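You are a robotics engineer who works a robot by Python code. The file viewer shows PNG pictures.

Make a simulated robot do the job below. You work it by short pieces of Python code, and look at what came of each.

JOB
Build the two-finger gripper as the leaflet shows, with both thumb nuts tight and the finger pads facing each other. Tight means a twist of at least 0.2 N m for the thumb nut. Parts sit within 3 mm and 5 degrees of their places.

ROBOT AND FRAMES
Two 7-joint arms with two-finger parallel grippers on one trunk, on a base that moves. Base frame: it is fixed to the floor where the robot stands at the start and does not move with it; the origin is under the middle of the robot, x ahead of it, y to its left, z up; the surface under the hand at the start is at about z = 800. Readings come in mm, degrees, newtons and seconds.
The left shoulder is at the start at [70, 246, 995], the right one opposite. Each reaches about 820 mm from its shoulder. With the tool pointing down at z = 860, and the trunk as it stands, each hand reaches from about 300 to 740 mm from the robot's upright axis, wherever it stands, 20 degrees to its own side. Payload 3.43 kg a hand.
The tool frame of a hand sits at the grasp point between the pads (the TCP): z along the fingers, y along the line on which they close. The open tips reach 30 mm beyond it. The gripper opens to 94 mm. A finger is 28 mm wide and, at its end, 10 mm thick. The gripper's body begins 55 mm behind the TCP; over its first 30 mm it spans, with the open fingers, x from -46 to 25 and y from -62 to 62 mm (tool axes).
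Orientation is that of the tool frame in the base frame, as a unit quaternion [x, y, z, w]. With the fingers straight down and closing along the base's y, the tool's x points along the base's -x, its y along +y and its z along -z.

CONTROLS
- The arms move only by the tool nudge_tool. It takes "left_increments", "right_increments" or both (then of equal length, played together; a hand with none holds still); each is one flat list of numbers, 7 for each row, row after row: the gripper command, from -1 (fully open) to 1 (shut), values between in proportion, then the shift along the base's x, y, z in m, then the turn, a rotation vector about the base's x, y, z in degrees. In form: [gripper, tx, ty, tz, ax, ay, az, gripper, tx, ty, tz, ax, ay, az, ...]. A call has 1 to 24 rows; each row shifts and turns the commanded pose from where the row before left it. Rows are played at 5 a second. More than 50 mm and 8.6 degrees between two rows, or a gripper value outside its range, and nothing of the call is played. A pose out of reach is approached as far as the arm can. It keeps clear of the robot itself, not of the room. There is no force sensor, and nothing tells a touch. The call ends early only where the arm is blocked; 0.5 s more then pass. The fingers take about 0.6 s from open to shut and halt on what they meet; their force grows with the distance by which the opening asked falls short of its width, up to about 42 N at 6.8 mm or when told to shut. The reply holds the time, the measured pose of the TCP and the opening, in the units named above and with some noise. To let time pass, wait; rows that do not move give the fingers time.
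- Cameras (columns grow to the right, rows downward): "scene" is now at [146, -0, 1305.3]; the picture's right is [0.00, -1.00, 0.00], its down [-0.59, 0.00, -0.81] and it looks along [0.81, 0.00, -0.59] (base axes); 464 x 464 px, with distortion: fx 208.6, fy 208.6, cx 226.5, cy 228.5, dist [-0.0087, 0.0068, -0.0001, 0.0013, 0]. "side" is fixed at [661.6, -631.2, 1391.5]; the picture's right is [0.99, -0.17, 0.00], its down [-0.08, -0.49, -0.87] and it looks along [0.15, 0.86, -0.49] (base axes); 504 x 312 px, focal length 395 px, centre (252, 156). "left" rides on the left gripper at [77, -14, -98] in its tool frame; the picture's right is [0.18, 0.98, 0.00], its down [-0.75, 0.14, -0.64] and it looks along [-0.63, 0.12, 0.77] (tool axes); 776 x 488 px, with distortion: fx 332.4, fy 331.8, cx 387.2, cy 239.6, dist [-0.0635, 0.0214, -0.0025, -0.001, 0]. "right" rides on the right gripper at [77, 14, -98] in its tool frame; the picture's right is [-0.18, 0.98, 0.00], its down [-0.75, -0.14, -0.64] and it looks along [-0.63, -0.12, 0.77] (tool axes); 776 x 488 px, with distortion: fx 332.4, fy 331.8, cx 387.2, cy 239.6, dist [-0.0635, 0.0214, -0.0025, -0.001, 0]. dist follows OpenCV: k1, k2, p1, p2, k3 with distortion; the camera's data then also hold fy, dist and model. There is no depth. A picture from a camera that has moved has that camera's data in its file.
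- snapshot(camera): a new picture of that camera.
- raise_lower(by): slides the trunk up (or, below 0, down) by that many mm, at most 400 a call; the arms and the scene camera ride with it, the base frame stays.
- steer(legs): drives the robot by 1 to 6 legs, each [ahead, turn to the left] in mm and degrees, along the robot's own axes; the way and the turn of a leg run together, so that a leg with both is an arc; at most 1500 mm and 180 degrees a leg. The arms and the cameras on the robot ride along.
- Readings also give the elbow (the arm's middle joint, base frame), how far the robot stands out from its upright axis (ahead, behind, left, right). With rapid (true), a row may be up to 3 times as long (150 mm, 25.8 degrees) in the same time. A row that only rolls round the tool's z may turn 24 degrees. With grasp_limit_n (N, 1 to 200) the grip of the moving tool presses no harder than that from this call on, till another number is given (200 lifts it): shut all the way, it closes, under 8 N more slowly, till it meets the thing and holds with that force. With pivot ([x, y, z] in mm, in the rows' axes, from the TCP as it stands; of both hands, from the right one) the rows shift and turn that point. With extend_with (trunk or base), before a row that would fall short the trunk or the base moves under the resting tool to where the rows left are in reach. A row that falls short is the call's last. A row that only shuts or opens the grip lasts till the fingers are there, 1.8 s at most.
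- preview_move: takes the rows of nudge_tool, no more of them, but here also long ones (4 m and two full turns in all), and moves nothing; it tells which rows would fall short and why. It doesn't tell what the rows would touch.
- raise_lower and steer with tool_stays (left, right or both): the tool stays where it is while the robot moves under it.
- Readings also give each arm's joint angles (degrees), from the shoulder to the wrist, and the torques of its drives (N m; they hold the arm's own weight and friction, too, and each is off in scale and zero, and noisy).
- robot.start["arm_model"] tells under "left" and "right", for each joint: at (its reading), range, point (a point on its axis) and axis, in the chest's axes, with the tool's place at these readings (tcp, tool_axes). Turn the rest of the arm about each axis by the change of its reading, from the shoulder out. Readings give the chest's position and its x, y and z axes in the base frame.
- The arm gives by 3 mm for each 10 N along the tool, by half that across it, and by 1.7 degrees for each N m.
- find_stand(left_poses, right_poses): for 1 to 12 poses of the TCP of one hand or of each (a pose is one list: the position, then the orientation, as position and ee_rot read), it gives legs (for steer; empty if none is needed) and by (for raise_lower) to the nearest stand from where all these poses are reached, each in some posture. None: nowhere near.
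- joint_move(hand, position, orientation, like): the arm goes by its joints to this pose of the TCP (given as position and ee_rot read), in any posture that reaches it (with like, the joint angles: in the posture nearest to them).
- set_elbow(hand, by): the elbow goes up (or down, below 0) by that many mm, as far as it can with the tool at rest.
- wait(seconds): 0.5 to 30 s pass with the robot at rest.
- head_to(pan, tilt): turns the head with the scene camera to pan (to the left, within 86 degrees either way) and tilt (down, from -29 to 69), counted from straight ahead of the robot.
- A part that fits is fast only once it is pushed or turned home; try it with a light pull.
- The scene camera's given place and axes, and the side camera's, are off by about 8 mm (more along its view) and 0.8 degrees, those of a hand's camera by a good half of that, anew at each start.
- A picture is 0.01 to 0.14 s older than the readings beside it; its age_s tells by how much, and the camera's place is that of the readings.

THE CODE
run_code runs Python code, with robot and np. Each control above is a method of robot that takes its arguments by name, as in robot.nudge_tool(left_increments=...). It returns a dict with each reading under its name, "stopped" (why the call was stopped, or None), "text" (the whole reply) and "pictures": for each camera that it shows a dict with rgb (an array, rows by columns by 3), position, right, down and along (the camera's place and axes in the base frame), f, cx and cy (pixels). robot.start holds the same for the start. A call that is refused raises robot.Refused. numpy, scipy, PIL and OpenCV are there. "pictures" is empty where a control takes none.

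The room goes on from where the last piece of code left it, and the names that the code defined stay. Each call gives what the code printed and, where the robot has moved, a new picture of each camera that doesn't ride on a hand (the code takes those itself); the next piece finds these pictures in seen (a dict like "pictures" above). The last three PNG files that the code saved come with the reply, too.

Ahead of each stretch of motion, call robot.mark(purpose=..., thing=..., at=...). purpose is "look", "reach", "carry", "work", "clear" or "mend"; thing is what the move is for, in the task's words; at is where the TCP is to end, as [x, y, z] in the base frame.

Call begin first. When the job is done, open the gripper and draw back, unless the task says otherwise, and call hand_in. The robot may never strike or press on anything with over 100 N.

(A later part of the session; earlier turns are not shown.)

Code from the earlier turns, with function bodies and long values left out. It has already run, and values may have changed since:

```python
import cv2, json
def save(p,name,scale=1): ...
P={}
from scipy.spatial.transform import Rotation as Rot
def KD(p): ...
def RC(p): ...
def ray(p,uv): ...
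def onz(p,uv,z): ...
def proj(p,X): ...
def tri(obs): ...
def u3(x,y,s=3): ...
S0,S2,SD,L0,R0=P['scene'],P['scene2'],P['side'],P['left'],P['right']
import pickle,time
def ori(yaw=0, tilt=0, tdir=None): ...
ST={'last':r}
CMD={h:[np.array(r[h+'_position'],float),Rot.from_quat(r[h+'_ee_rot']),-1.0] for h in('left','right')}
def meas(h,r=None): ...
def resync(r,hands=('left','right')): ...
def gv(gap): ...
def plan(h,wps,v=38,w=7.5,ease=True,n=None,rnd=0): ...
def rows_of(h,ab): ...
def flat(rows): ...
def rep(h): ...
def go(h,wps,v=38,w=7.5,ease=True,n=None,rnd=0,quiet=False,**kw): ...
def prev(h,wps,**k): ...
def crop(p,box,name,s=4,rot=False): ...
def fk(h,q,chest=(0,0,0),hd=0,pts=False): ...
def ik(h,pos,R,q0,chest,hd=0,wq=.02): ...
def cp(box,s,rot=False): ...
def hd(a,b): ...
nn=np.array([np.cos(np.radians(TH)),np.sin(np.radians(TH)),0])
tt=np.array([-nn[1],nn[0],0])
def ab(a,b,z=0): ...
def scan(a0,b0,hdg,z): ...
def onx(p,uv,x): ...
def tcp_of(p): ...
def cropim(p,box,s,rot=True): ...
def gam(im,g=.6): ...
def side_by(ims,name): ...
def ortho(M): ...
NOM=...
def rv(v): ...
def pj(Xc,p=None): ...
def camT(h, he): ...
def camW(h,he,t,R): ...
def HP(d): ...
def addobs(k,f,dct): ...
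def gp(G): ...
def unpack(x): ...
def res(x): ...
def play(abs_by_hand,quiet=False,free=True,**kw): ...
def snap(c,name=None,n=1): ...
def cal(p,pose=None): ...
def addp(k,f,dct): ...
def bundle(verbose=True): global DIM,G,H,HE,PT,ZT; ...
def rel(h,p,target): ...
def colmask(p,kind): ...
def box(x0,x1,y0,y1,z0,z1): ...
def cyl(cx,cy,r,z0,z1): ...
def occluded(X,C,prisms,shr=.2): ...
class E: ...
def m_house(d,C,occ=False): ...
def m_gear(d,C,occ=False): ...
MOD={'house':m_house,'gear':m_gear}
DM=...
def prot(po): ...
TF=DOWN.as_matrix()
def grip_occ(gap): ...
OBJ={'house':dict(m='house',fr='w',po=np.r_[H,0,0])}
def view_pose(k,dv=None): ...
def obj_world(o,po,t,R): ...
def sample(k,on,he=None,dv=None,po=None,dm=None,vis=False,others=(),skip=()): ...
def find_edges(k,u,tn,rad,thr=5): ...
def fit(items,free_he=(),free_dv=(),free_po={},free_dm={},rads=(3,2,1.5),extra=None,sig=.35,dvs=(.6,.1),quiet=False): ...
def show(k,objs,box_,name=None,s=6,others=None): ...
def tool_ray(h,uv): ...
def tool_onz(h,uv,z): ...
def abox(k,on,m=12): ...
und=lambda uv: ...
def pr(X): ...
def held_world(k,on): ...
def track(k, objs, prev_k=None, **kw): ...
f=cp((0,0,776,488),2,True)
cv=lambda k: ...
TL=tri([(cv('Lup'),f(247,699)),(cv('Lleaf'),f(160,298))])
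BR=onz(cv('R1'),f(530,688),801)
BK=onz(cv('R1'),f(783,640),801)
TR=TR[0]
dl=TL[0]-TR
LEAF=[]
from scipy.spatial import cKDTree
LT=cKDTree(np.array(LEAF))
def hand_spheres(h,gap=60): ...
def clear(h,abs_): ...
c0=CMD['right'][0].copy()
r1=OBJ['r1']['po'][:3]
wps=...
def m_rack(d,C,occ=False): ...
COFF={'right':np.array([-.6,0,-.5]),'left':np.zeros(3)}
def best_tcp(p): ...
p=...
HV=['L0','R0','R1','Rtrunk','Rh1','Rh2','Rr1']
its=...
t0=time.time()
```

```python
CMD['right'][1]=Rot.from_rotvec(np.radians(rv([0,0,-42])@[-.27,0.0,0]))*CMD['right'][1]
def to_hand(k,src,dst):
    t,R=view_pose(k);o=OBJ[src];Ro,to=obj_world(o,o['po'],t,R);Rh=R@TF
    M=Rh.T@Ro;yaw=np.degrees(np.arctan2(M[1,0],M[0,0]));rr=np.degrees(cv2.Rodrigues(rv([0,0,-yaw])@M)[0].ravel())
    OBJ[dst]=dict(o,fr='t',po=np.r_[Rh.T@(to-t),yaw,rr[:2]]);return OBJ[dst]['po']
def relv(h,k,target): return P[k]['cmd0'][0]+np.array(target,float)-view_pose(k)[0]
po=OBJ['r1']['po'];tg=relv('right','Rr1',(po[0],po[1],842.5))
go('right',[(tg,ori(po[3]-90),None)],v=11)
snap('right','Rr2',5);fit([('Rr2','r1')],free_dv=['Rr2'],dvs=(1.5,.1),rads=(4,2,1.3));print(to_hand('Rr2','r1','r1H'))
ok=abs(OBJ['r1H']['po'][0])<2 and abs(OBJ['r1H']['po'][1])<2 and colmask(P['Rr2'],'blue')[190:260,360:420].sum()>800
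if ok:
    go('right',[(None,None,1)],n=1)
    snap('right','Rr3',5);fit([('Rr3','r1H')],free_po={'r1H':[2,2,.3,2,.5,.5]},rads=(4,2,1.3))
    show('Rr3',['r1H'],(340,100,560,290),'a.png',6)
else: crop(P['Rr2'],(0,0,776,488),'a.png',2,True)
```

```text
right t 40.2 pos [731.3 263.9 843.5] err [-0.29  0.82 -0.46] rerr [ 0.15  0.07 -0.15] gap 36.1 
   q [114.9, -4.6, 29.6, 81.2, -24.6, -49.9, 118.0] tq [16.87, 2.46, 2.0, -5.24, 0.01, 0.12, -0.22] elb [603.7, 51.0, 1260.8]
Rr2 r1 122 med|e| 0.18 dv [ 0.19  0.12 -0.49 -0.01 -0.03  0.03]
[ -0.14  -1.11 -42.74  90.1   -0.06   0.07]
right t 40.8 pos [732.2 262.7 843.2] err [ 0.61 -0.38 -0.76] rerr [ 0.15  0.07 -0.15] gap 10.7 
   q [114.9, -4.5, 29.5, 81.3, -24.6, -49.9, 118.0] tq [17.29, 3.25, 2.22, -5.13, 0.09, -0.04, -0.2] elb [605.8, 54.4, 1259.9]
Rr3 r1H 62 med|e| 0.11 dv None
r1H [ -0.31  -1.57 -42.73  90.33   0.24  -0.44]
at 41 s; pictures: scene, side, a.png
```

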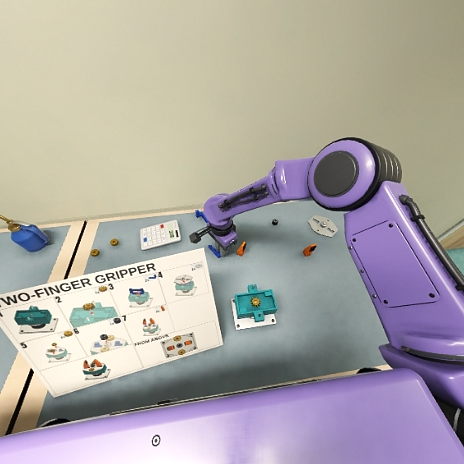

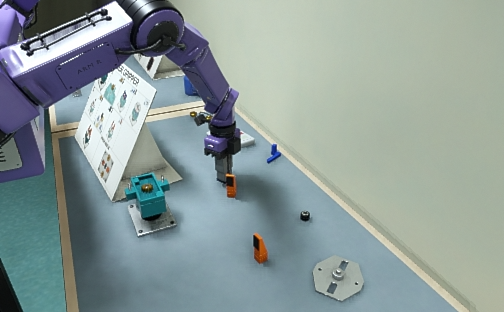

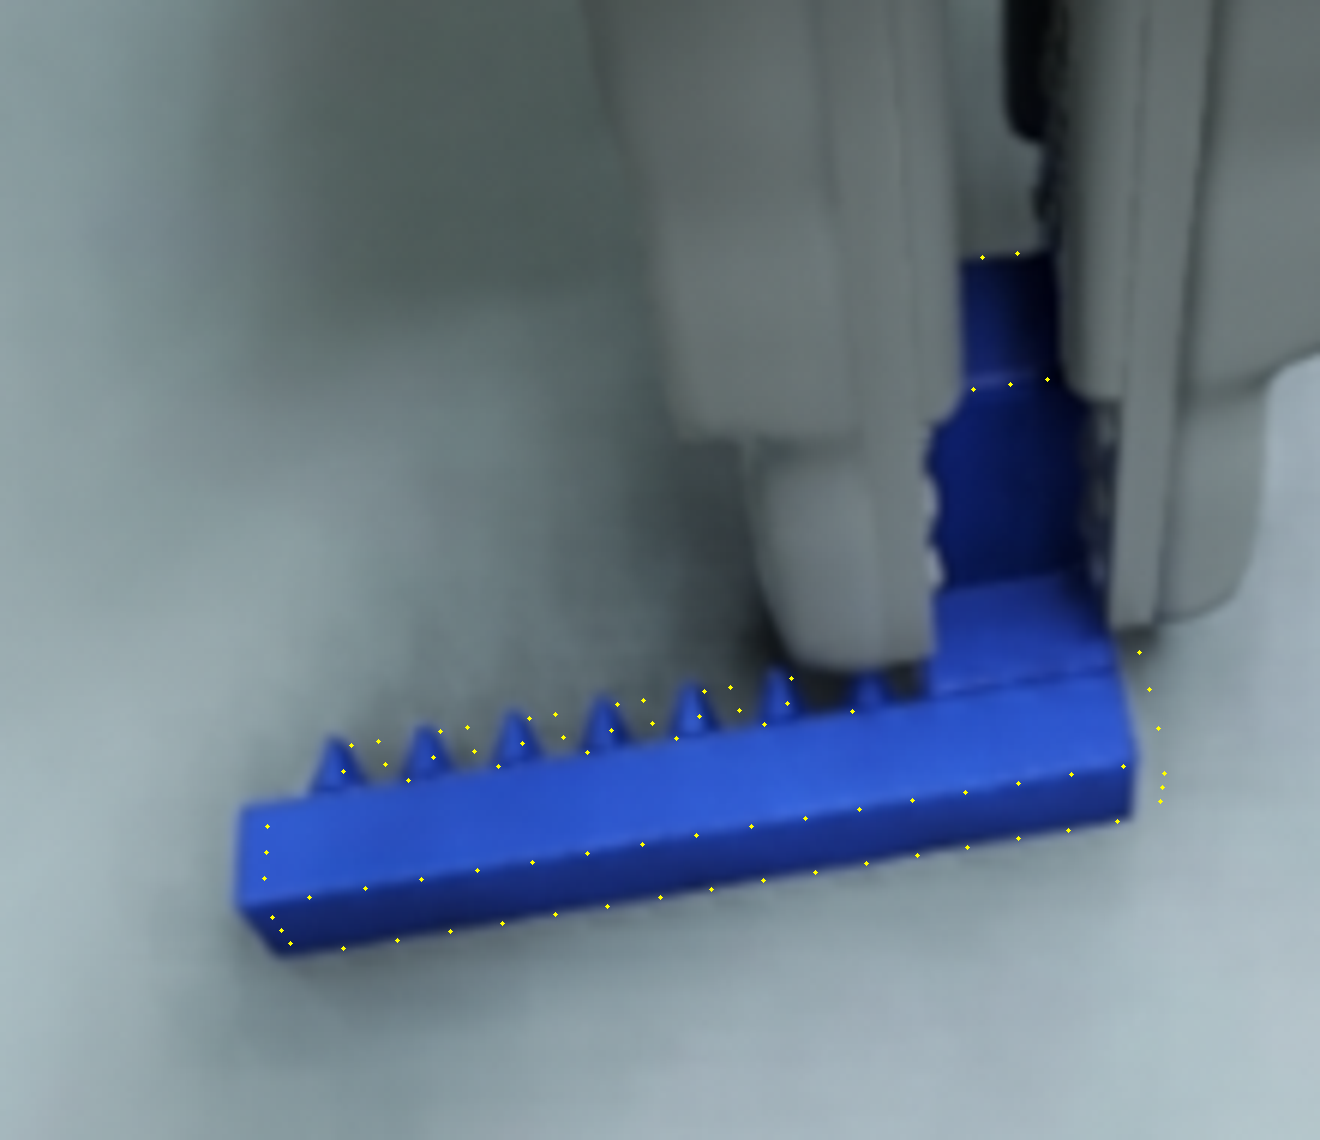

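```python
OBJ['r1H']['po']=np.array([-.3,.25,-42.74,90.1,0,0]);fit([('Rr3','r1H')],free_po={'r1H':[2,2,.2,2,.3,.3]},rads=(2,1.3))
def HW(a,b,z=0):
    po=OBJ['house']['po'];return po[:3]+rv([0,0,po[3]])@np.array([a,b,z],float)
HY=OBJ['house']['po'][3]
c0=CMD['right'][0].copy();tg=HW(0.3,-34.3,42.74+6)+[1.2,0,0]
robot.mark(purpose="carry",thing="first rack",at=[float(x) for x in HW(0,-34.3,32.5)])
wps=[(c0+[0,0,50],None,None),((738,240,925),ori(-18),None),((690,160,968),ori(5),None),(tg+[20,3,32],ori(HY),None),(tg+[0,0,20],None,None),(tg,None,None)]
print(clear('right',plan('right',wps,rnd=.6,v=32)));prev('right',wps)
go('right',wps,rnd=.6,v=32)
snap('right','Rh6',6)
OBJ['gear']=dict(m='gear',fr='w',po=np.r_[HW(0,0,-.1),HY+5.7,0,0],occ=[cyl(0,0,13.8,-9.5,0)])
track('Rh6',('r1H','gear'));fit([('Rh6','r1H')],free_po={'r1H':[2,2,.2,2,.3,.3]},rads=(2,1.3))
def inH(k,on):
    Ro,to=held_world(k,on);po=OBJ['house']['po'];Z=rv([0,0,po[3]]);M=Z.T@Ro;yaw=np.degrees(np.arctan2(M[1,0],M[0,0]))
    return np.r_[Z.T@(to-po[:3]),yaw,np.degrees(cv2.Rodrigues(M@rv([0,0,-yaw]))[0].ravel())[:2]]
print('rack in housing',inH('Rh6','r1H'),view_pose('Rh6')[0]-CMD['right'][0])
show('Rh6',['house','r1H','gear'],(320,40,640,290),'a.png',5)
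```

```text
Rr3 r1H 78 med|e| 0.14 dv None
r1H [ -0.32   0.26 -42.68  90.17   0.2   -0.2 ]
[89 89 83 69 57 43 38 54 80 81 74 75 80 81 78]
every row is in reach
right t 44.4 pos [556.  107.6 936.6] err [-0.15 -0.84 -0.33] rerr [ 0.13 -0.1  -0.12] gap 10.7 
   q [146.5, 26.1, 31.6, 141.6, -55.4, -47.0, 90.2] tq [9.93, -0.33, 2.64, -2.79, 0.02, 0.1, -0.17] elb [543.4, -121.8, 1373.8]
Rh6 house 214 med|e| 0.24 dv [-0.82 -0.13  0.57  0.06  0.18 -0.01]
Rh6 r1H 76 med|e| 0.24 dv [-0.82 -0.13  0.57  0.06  0.18 -0.01]
r1H [ -0.54   0.33 -42.65  90.18   0.63  -0.4 ]
rack in housing [ -0.6  -34.17   6.51  89.99   0.57   0.64] [-1.46 -0.42  0.41]
at 44 s; pictures: scene, side, a.png
```

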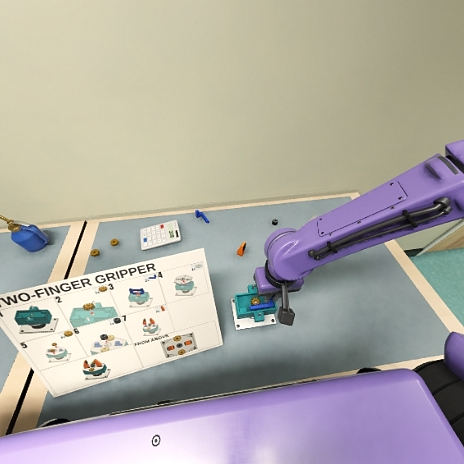

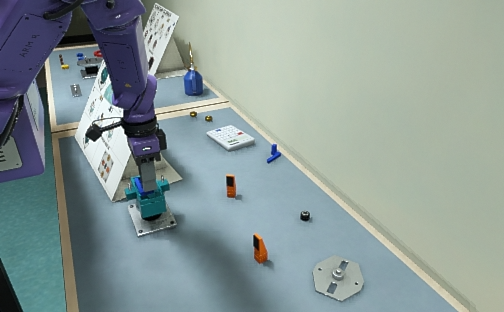

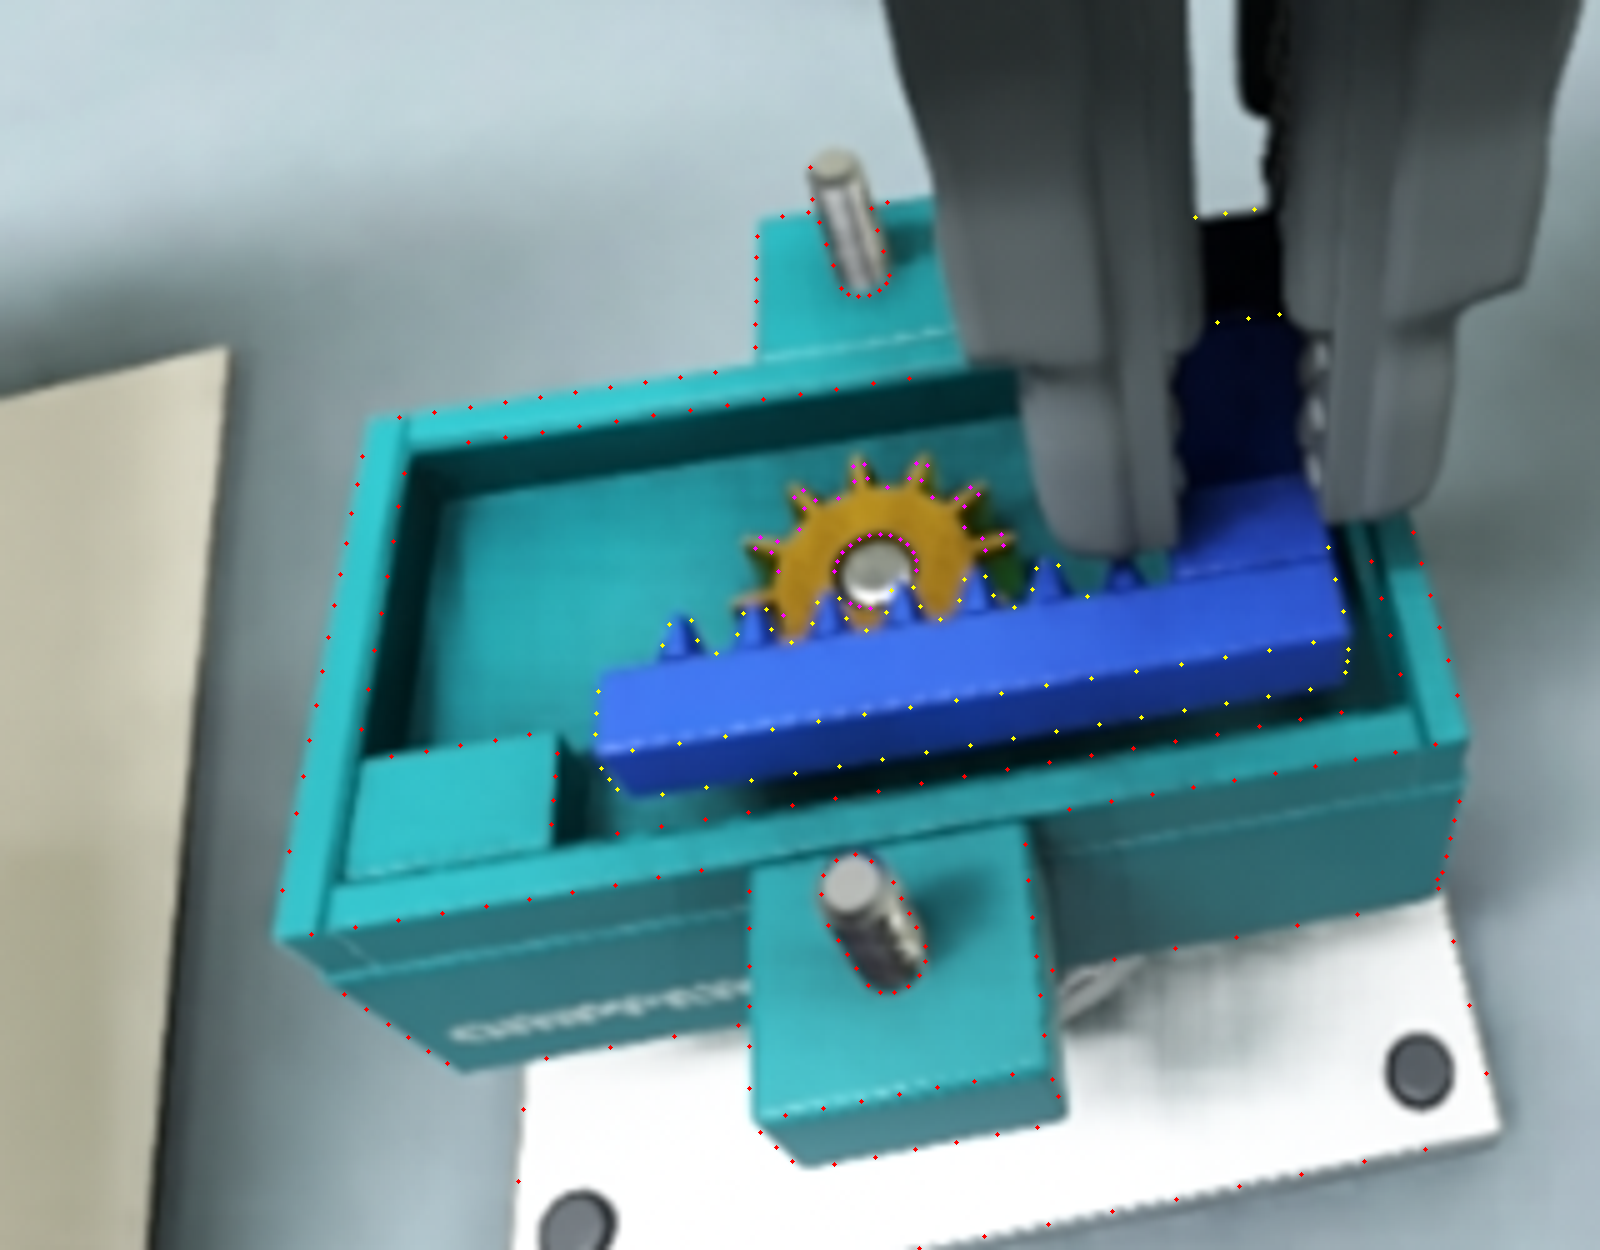

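```python
OBJ['r1H']['po']=np.array([-.35,.3,-42.7,90.17,0,0]);fit([('Rh6','r1H')],free_po={'r1H':[2,2,0,2,0,0]},rads=(1.5,1.3))
fit([('Rh6','gear',('r1H',))],free_po={'gear':[.5,.5,0,5,0,0]},rads=(1.5,1.3))
e=inH('Rh6','r1H');print(e,inH('Rh6','gear'))
Zh=rv([0,0,HY])
go('right',[(CMD['right'][0]+Zh@[0.15-e[0],-34.3-e[1],1.0-e[2]],None,None)],v=3)
snap('right','Rh7',6);track('Rh7',('r1H','gear'));print('rack in housing',inH('Rh7','r1H'),view_pose('Rh7')[0]-CMD['right'][0])
show('Rh7',['house','r1H','gear'],(350,70,560,230),'a.png',7)
```

```text
Rh6 r1H 76 med|e| 0.32 dv [-0.82 -0.13  0.57  0.06  0.18 -0.01]
r1H [ -0.33   0.33 -42.7   90.     0.     0.  ]
Rh6 gear 48 med|e| 0.18 dv [-0.82 -0.13  0.57  0.06  0.18 -0.01]
gear [545.32 141.55 888.09  21.73   0.     0.  ]
[ -0.4  -34.17   6.46  89.82   0.17   0.01] [ 0.24  0.17 -0.1   5.63  0.    0.  ]
right t 45.4 pos [556.1 109.5 931.9] err [-0.61  1.02  0.43] rerr [ 0.24 -0.08 -0.23] gap 10.7 
   q [145.6, 25.2, 31.2, 141.3, -56.7, -45.8, 90.7] tq [9.55, -0.13, 2.45, -2.58, 0.02, 0.11, -0.16] elb [548.0, -114.4, 1369.8]
Rh7 house 211 med|e| 0.29 dv [-0.68 -0.13  0.5  -0.07  0.19  0.01]
rack in housing [  0.18 -33.75   0.91  89.76   0.17   0.07] [-1.53  0.13  0.32]
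at 45 s; pictures: scene, side, a.png
```

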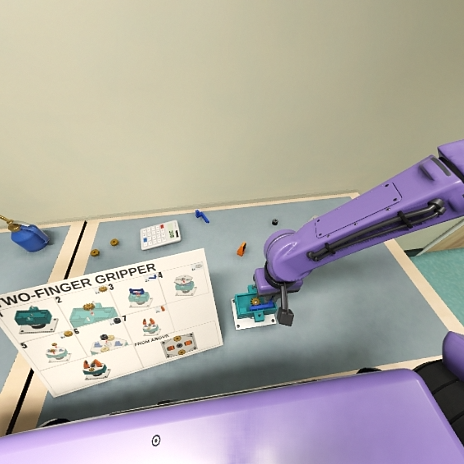

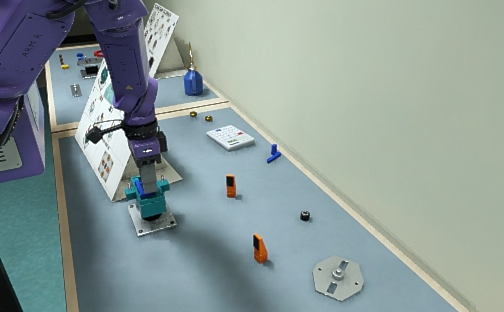

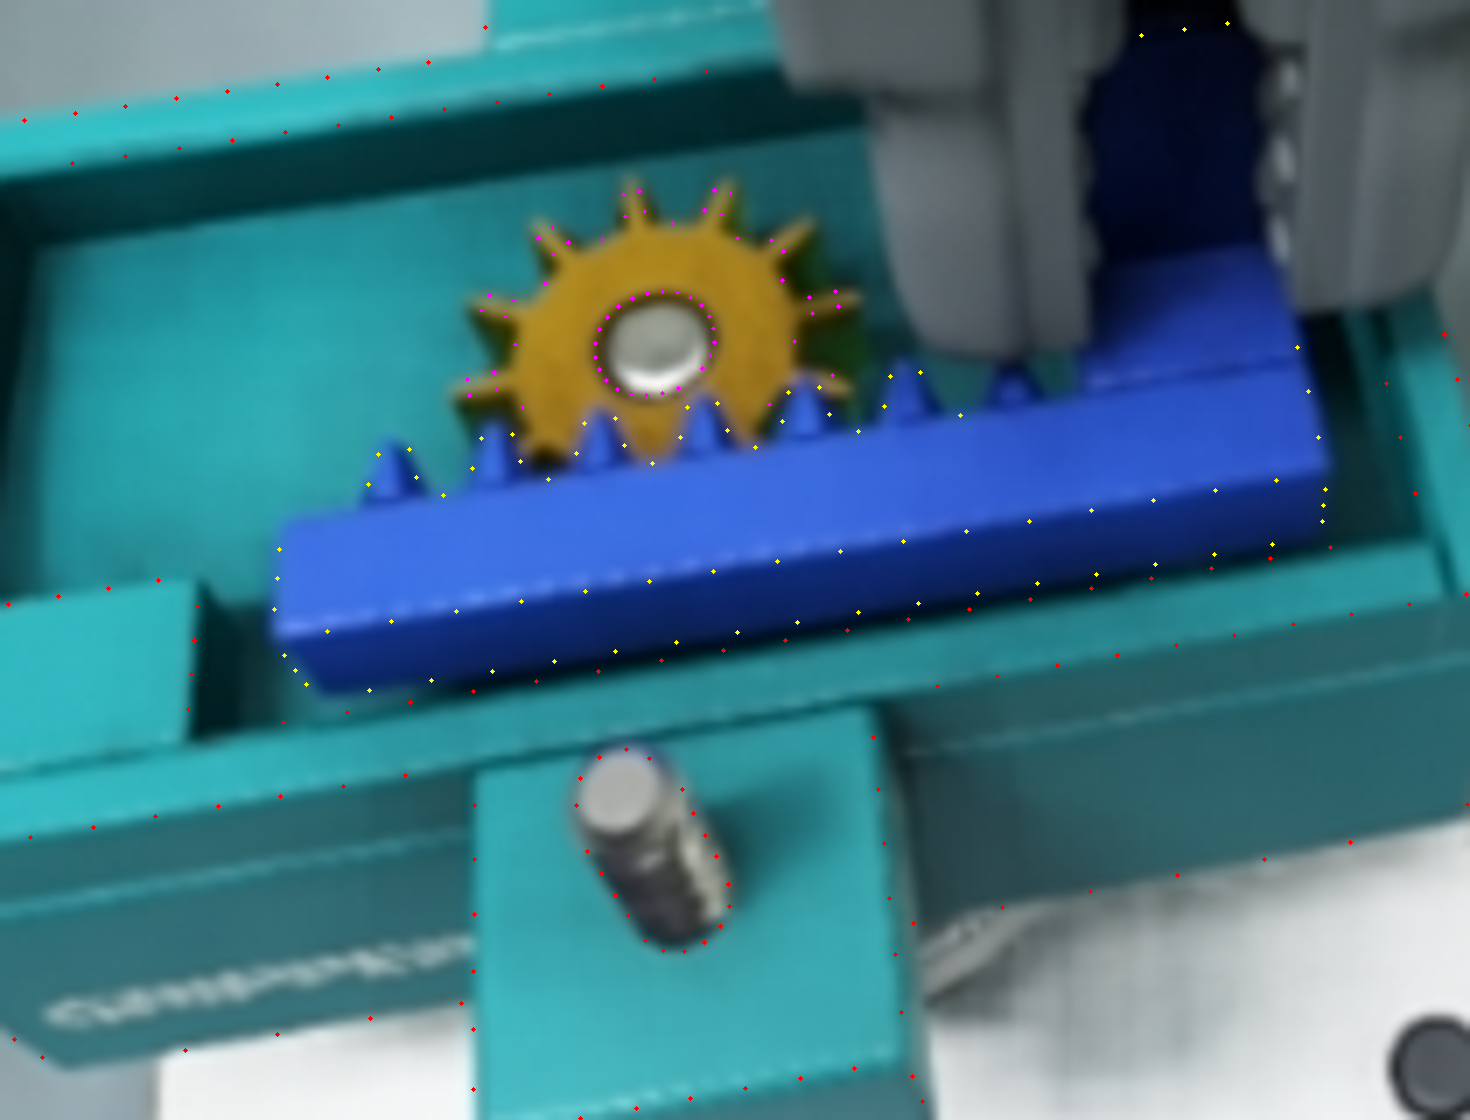

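```python
c0=CMD['right'][0].copy()
go('right',[(c0+Zh@[-.1,-.1,-11.8],Rot.from_euler('z',.15,degrees=True)*CMD['right'][1],None)],v=3)
snap('right','Rh8',6);P['Rh8']['loaded']=1;track('Rh8',('r1H','gear'));fit([('Rh8','r1H',('house',),('bot','vert'))],free_po={'r1H':[2,2,0,2,0,0]},rads=(1.5,1.3))
print('rack in housing',inH('Rh8','r1H'),view_pose('Rh8')[0]-CMD['right'][0])
show('Rh8',['house','r1H','gear'],(350,70,560,230),'a.png',7)
```

```text
right t 46.6 pos [557.2 108.6 920.9] err [0.56 0.25 1.23] rerr [ 0.02 -0.11 -0.27] gap 10.7 
   q [143.7, 24.2, 30.8, 140.7, -59.2, -44.5, 91.9] tq [8.54, 0.27, 2.07, -2.48, 0.01, 0.09, -0.15] elb [551.3, -108.8, 1367.7]
Rh8 house 206 med|e| 0.3 dv [-0.88  0.07  0.67 -0.01  0.19 -0.08]
Rh8 r1H 56 med|e| 0.17 dv [-0.88  0.07  0.67 -0.01  0.19 -0.08]
r1H [ -0.16   0.37 -42.7   90.14   0.     0.  ]
rack in housing [  0.8  -33.46  -8.98  89.97   0.01   0.07] [-1.14  0.73  2.24]
at 47 s; pictures: scene, side, a.png
```

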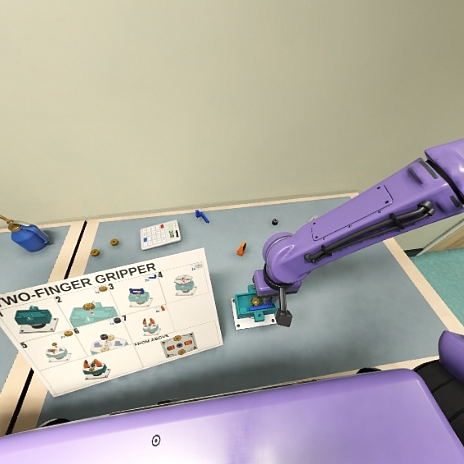

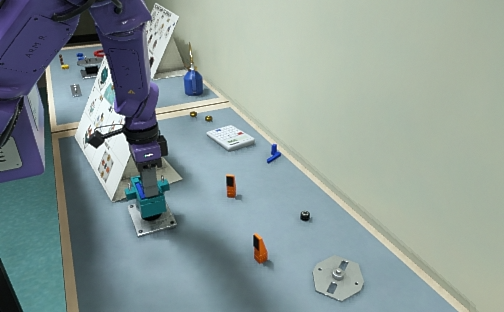

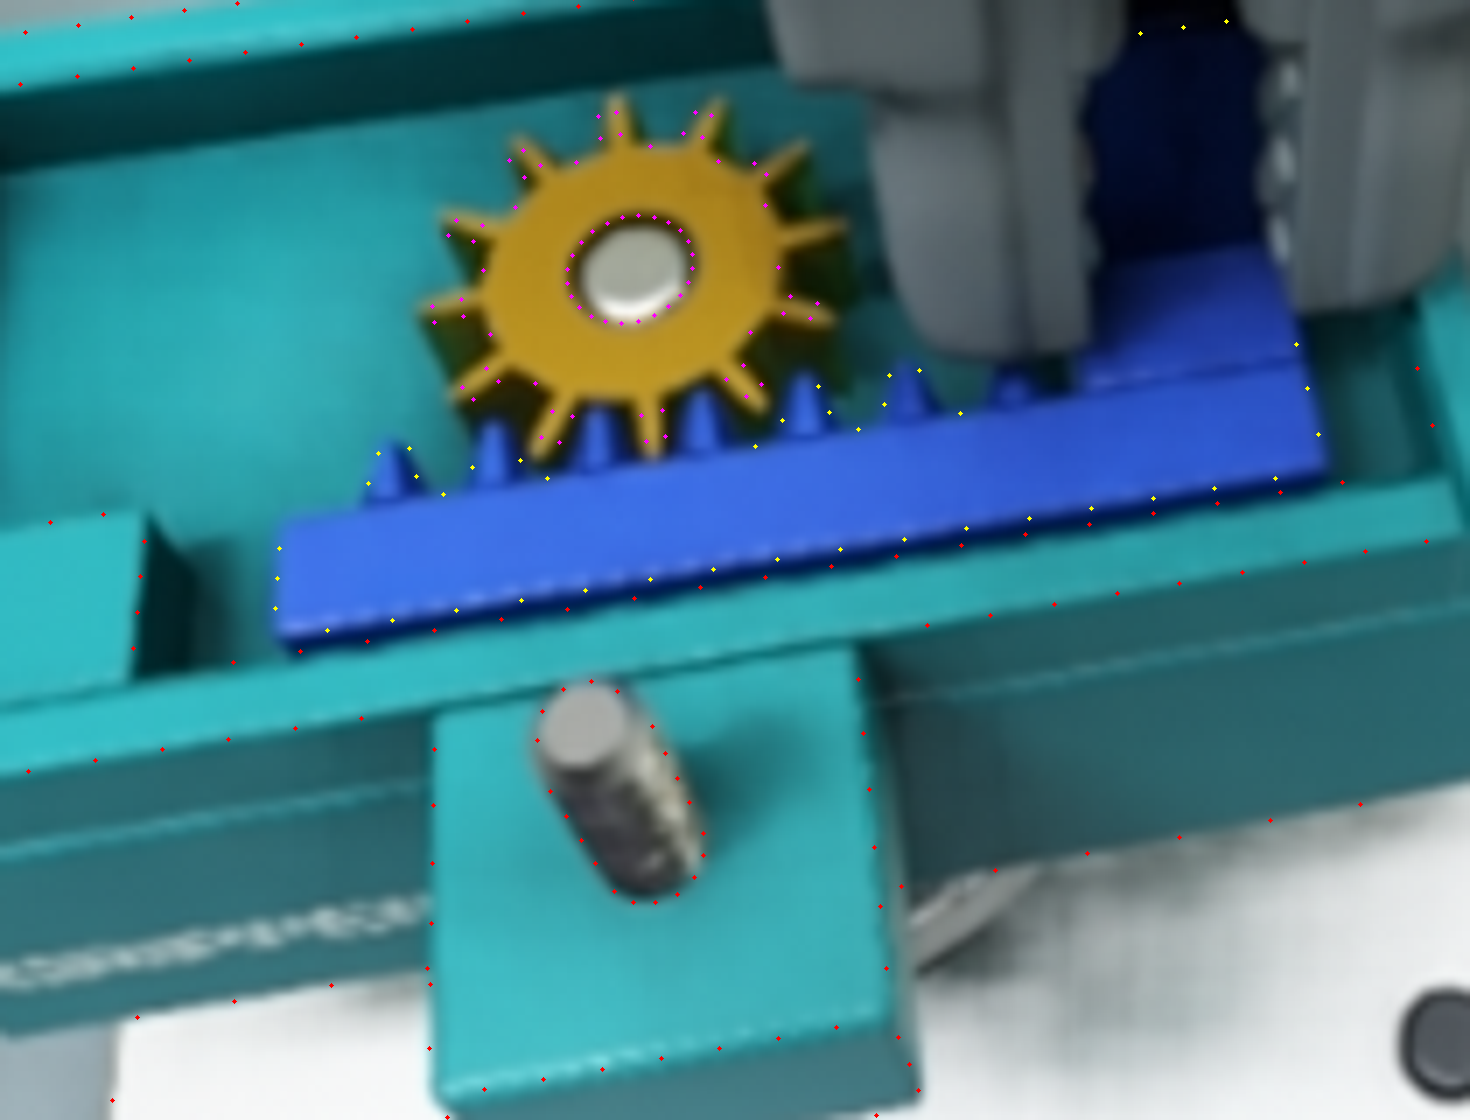

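```python
c0=CMD['right'][0].copy()
go('right',[(c0+Zh@[-.6,-.5,.8],None,None)],n=1,quiet=True)
robot.mark(purpose="clear",thing="first rack",at=[float(x) for x in c0+[0,0,50]])
go('right',[(None,None,gv(26))],n=1)
snap('right','Rh9',6);track('Rh9',('r1H','gear'),quiet=True)
OBJ['r1']['po']=np.r_[HW(0.2,-34,-9.5),HY+90,0,0]
fit([('Rh9','r1',('house',),('bot','vert'))],free_po={'r1':[2,2,1,2,0,0]},rads=(3,1.5,1.3))
print('rack in housing',inH('Rh9','r1'))
show('Rh9',['house','r1','gear'],(320,70,560,270),'a.png',6)
# second rack from earlier views
OBJ['r2']=dict(m='rack',fr='w',po=np.array([905,394,800.1,222,0,0.]))
f=cp((0,0,776,488),2,True);A=onz(cv('Rr1'),f(268,574),800.1);B=onz(cv('Rr1'),f(55,667),800.1);print(A,B)
uu=np.array([np.cos(np.radians(222)),np.sin(np.radians(222)),0]);vv=np.array([-uu[1],uu[0],0])
OBJ['r2']['po'][:3]=A-54.6*uu-21.9*vv
fit([(k,'r2',(),('teeth','root')) for k in('Rr1','R1','Rg1')],free_po={'r2':[5,5,0,4,0,0]},rads=(4,3,2,1.3))
side_by([show(k,['r2'],abox(k,'r2',8),None,5) for k in('Rr1','R1','Rg1')],'b.png')
```

```text
right t 47.5 pos [556.  108.7 919.8] err [-0.2   1.   -0.67] rerr [ 0.26 -0.19 -0.38] gap 25.7 
   q [143.8, 24.2, 30.5, 141.1, -60.0, -44.1, 92.3] tq [10.63, 0.02, 2.5, -2.5, 0.1, -0.01, -0.2] elb [552.8, -105.9, 1367.0]
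Rh9 r1 80 med|e| 0.32 dv [-0.78 -0.01  0.68 -0.06  0.21 -0.01]
r1 [554.65 108.98 879.4  105.54   0.     0.  ]
rack in housing [  0.17 -33.7   -8.78  89.44   0.     0.  ]
[866.67 336.9  800.1 ] [884.05 390.18 800.1 ]
Rr1 r2 53 med|e| 0.21 dv [-0.74 -0.15 -1.33 -0.06 -0.09  0.07]
R1 r2 105 med|e| 0.32 dv [ 0.79 -0.13  0.16  0.08 -0.07  0.01]
Rg1 r2 0 med|e| None dv [-0.74  0.23 -0.29  0.05  0.01 -0.01]
r2 [894.62 388.76 800.1  220.86   0.     0.  ]
at 48 s; pictures: scene, side, a.png, b.png
```

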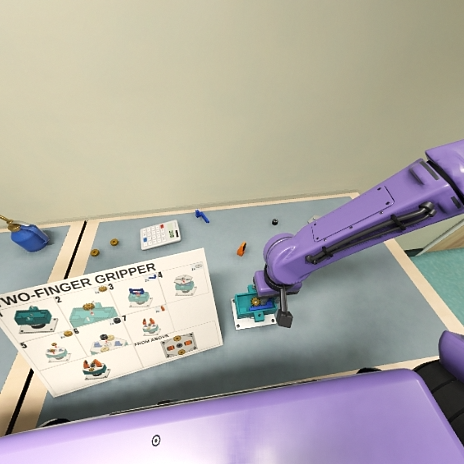

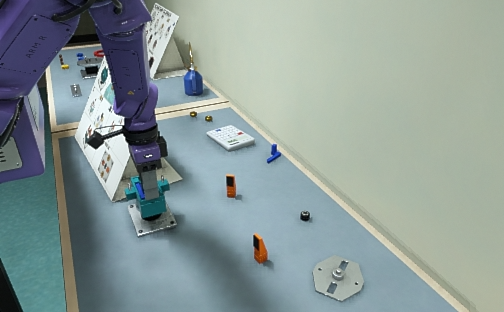

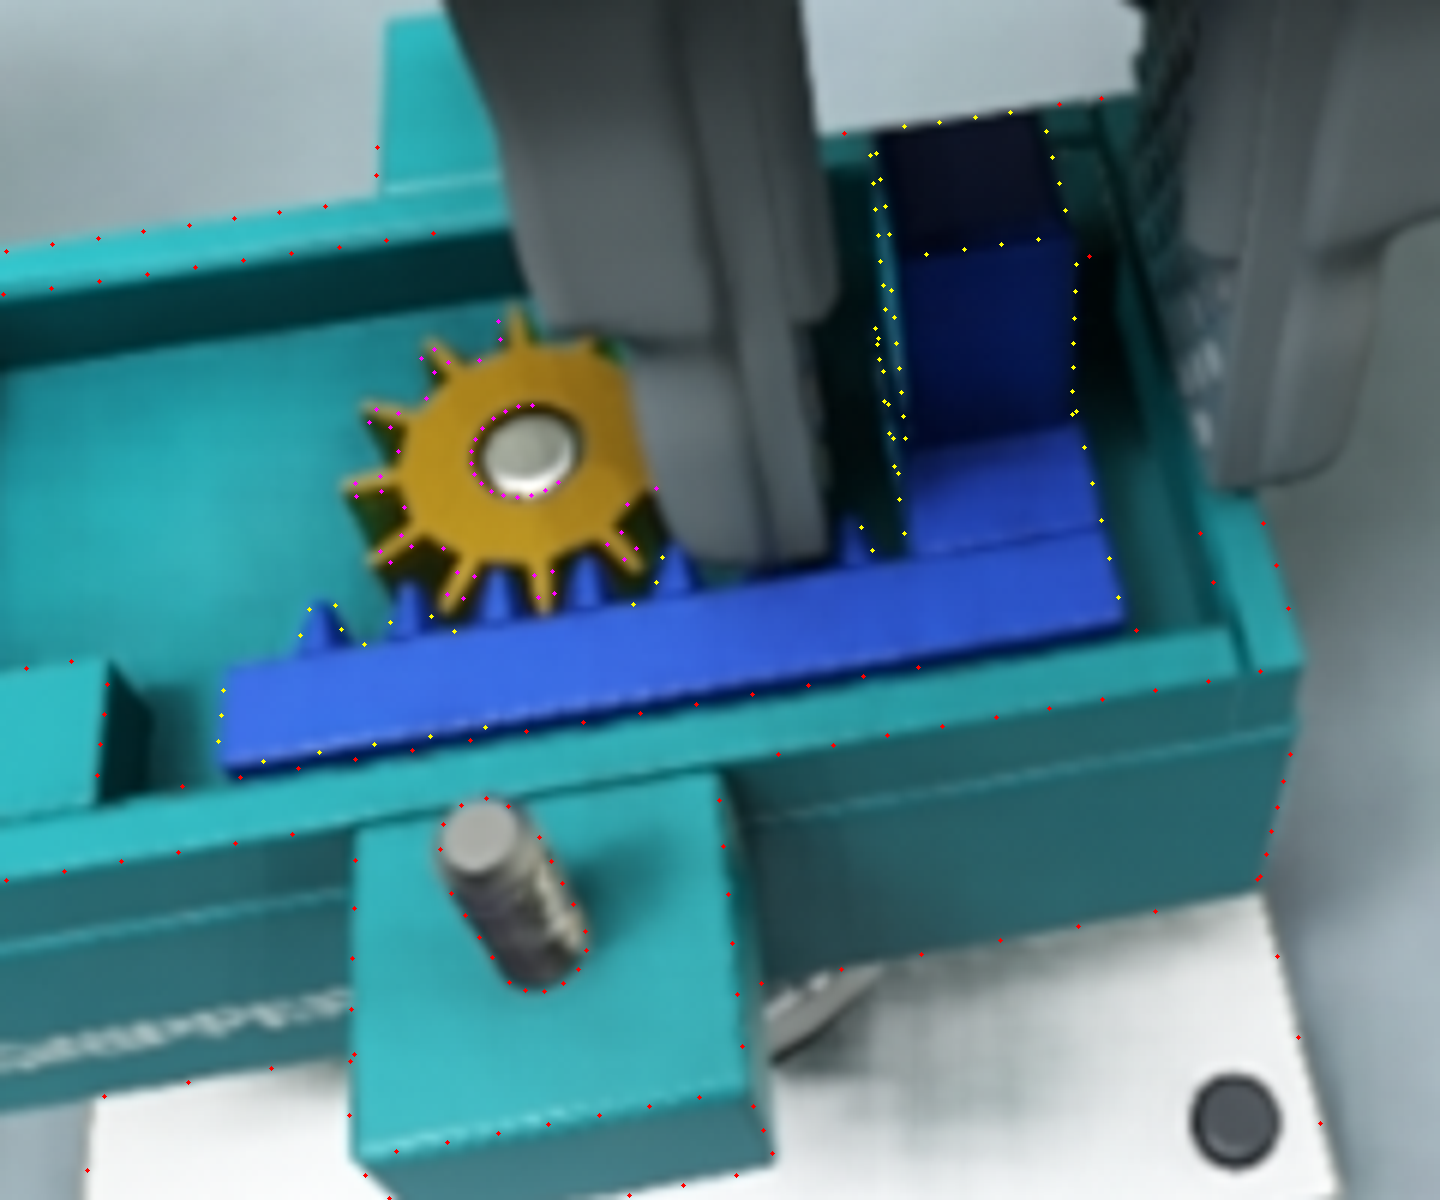

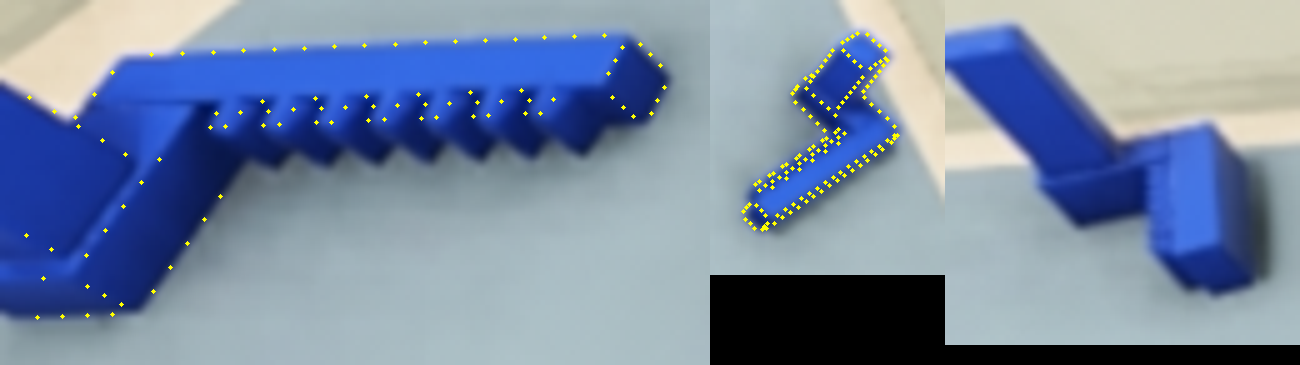

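```python
f=cp((0,0,776,488),2,True)
print('back edge',[round(onz(cv('R1'),f(*uv),800.1)@nn,1) for uv in [(1112,458),(1395,965)]],[round(onz(cv('Rr1'),f(*uv),800.1)@nn,1) for uv in [(5,570),(325,325)]],'rack2',OBJ['r2']['po'][:3]@nn)
s_=snap('scene','S6',6)
side_by([cropim(P['S4'],(380,200,464,290),7,False),cropim(S0,(350,190,464,290),7,False)],'a.png')
crop(P['SD'],(0,0,260,130),'b.png',5)
crop(P['L1'],(300,0,480,140),'c.png',6,True)
```

```text
back edge [np.float64(1013.1), np.float64(1013.7)] [np.float64(1005.9), np.float64(1012.7)] rack2 966.2108653046884
at 48 s; pictures: a.png, b.png, c.png
```

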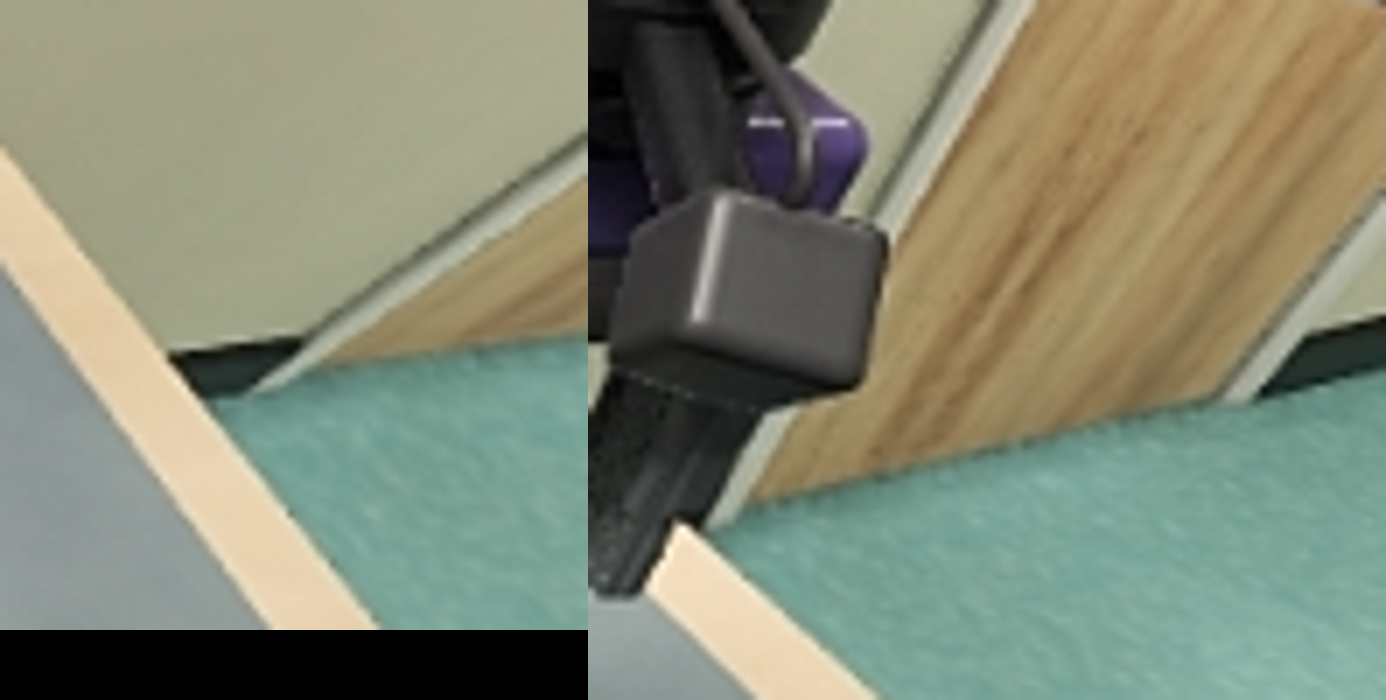

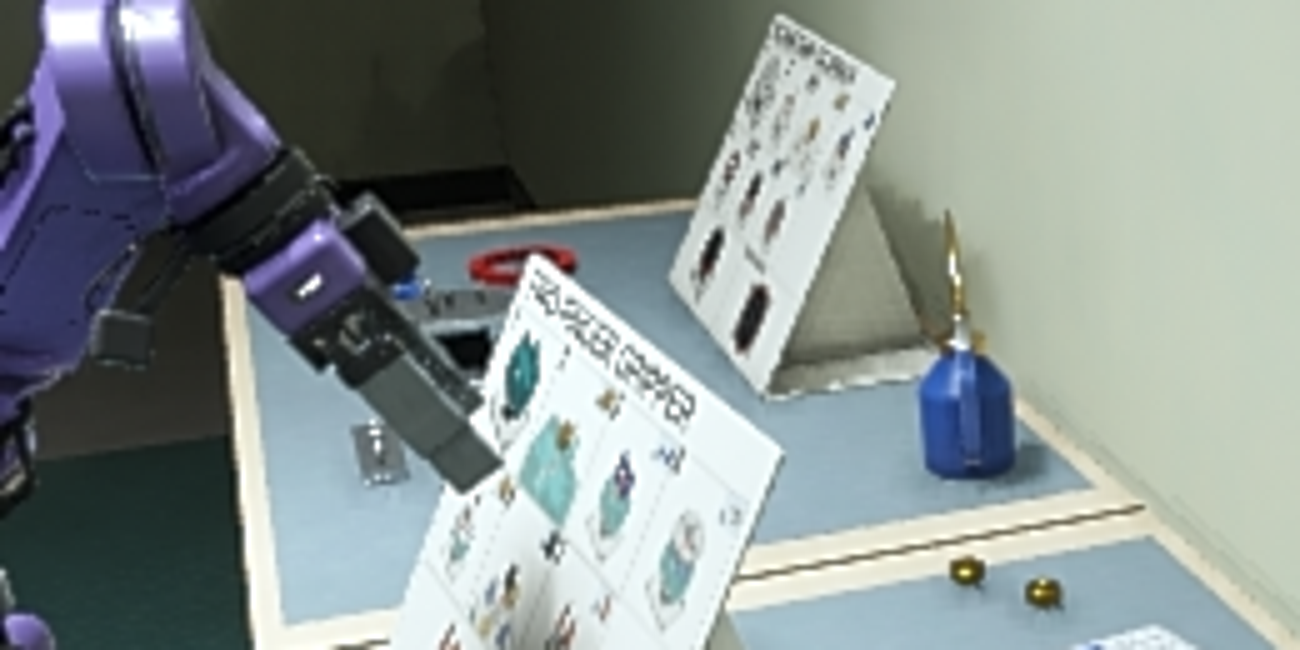

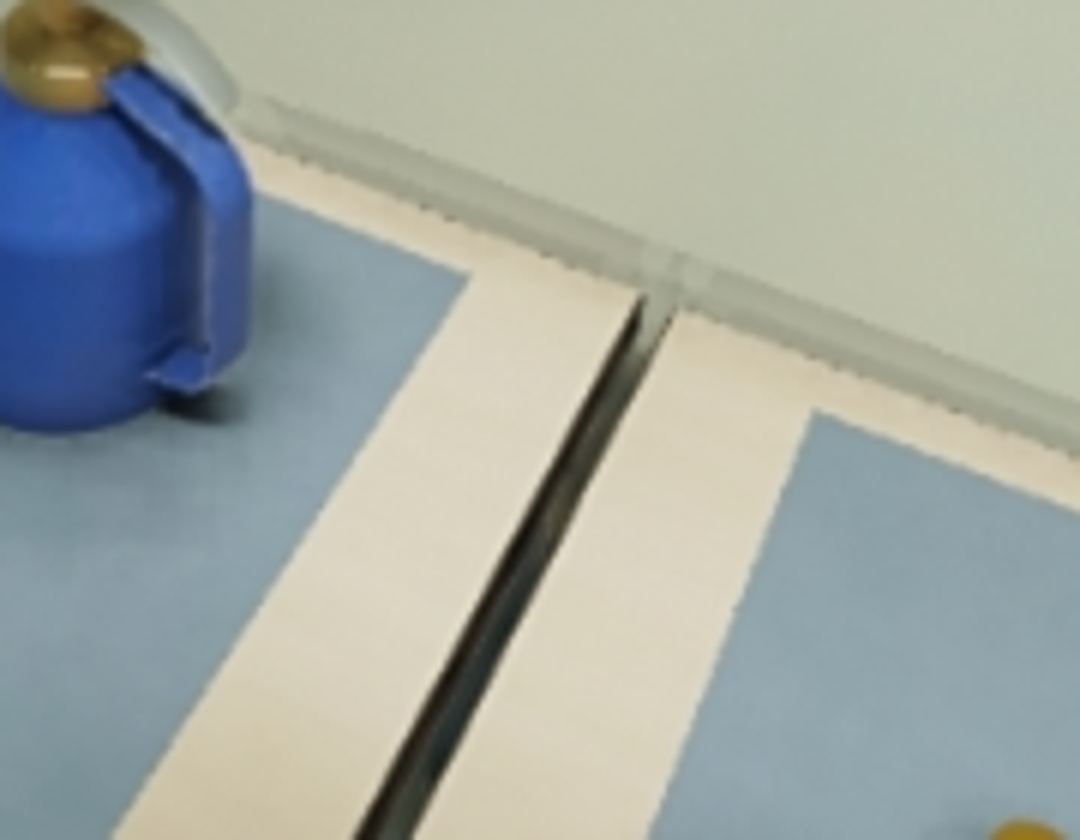

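```python
f=cp((380,200,464,290),7);AB=np.c_[nn,tt]
print([onz(P['S4'],f(*uv),0)@AB for uv in [(218,401),(250,395),(580,336)]])
f=cp((350,190,464,290),7)
print([onz(S0,f(uv[0]-588,uv[1]),0)@AB for uv in [(712,535),(1258,398),(1384,368)]])
# bias check: table back edge & leg foot seen by the same cameras
print(onz(S0,u3(857,585),800)@AB,onz(P['S4'],u3(1073,576),800)@AB,onz(S0,u3(941,1170),0)@AB,onz(S0,u3(1190,888),800)@AB)
f=cp((0,0,260,130),5);print(onz(P['SD'],f(512,166),90)@AB)
p=P['R0'];f=lambda x,y:u3(x,y,2);print([onz(cv('R0'),f(*uv),0)@AB for uv in [(140,690),(250,650),(395,597)]],onz(cv('R0'),f(620,146),0)@AB)
```

```text
[array([ 1019.07, -1487.3 ]), array([ 1021.22, -1528.64]), array([ 1041.2 , -1962.58])]
[array([ 1016.72, -1527.1 ]), array([ 1025.92, -2435.01]), array([ 1026.66, -2668.14])]
[1013.89 -604.94] [1018.2  -610.52] [ 382.94 -570.8 ] [ 363.74 -603.45]
[1025.52 5533.77]
[array([ 1048.67, -2960.01]), array([ 1055.05, -2395.81]), array([ 1062.11, -1775.59])] [ 390.08 -566.07]
at 48 s; pictures: none, as the robot has not moved
```

```python
c0=CMD['right'][0].copy();r2=OBJ['r2']['po']
robot.mark(purpose="reach",thing="second rack",at=[float(r2[0]-3),float(r2[1]-3),845.])
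wps=[(c0+[0,0,42],None,None),((680,130,965),ori(19,4),gv(34)),((905,180,905),ori(25,12),gv(34))]
print(clear('right',plan('right',wps,rnd=.7)));prev('right',wps)
go('right',wps,rnd=.7)
r=robot.steer(legs=[[0,16]]);print(r['stopped'],r['chest position'],r['robot x, y, heading'],r['right_position'],r['right_elbow'])
def after_base(r,old):
    # carry the commanded poses along with the base
    ST['last']=r
    ca0=np.array(old['chest axes']);ca1=np.array(r['chest axes'])
    dth=np.degrees(np.arctan2(ca1[0,1],ca1[0,0])-np.arctan2(ca0[0,1],ca0[0,0]))
    for h in CMD:
        Z=Rot.from_euler('z',dth,degrees=True);p_=Z.apply(CMD[h][0]-np.array(old['chest position']))+np.array(r['chest position'])
        m,Rm=meas(h);print(h,'carried-measured',p_-m,np.degrees((Z*CMD[h][1]*Rm.inv()).as_rotvec()))
        CMD[h][0]=(p_+m)/2;CMD[h][1]=Z*CMD[h][1]
after_base(r,ST['last'])
p=snap('right','Rq1',6);crop(p,(0,0,776,488),'a.png',2,True)
```

```text
[ 80  81  81  89 102 120 138 152 171 195 221 234]
every row is in reach
right t 50.5 pos [904.2 179.9 905.3] err [-0.8 -0.1  0.3] rerr [-0.15  0.32  0.08] gap 33.7 
   q [105.2, 16.7, 45.2, 61.0, -42.6, -63.2, 40.4] tq [20.4, 0.69, 3.89, -4.8, -0.02, 0.21, -0.13] elb [635.9, -40.8, 1217.6]
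None [218.5, 163.6, 1165.1] [216.1, 163.1, 31.7] [874.2, 368.5, 904.7] [679.4, 80.8, 1218.8]
left carried-measured [ 1.02 -0.78  0.  ] [-0.02  0.09 -0.06]
right carried-measured [0.1 0.1 0.3] [ 0.26 -0.13 -0.19]
at 53 s; pictures: scene, side, a.png
```

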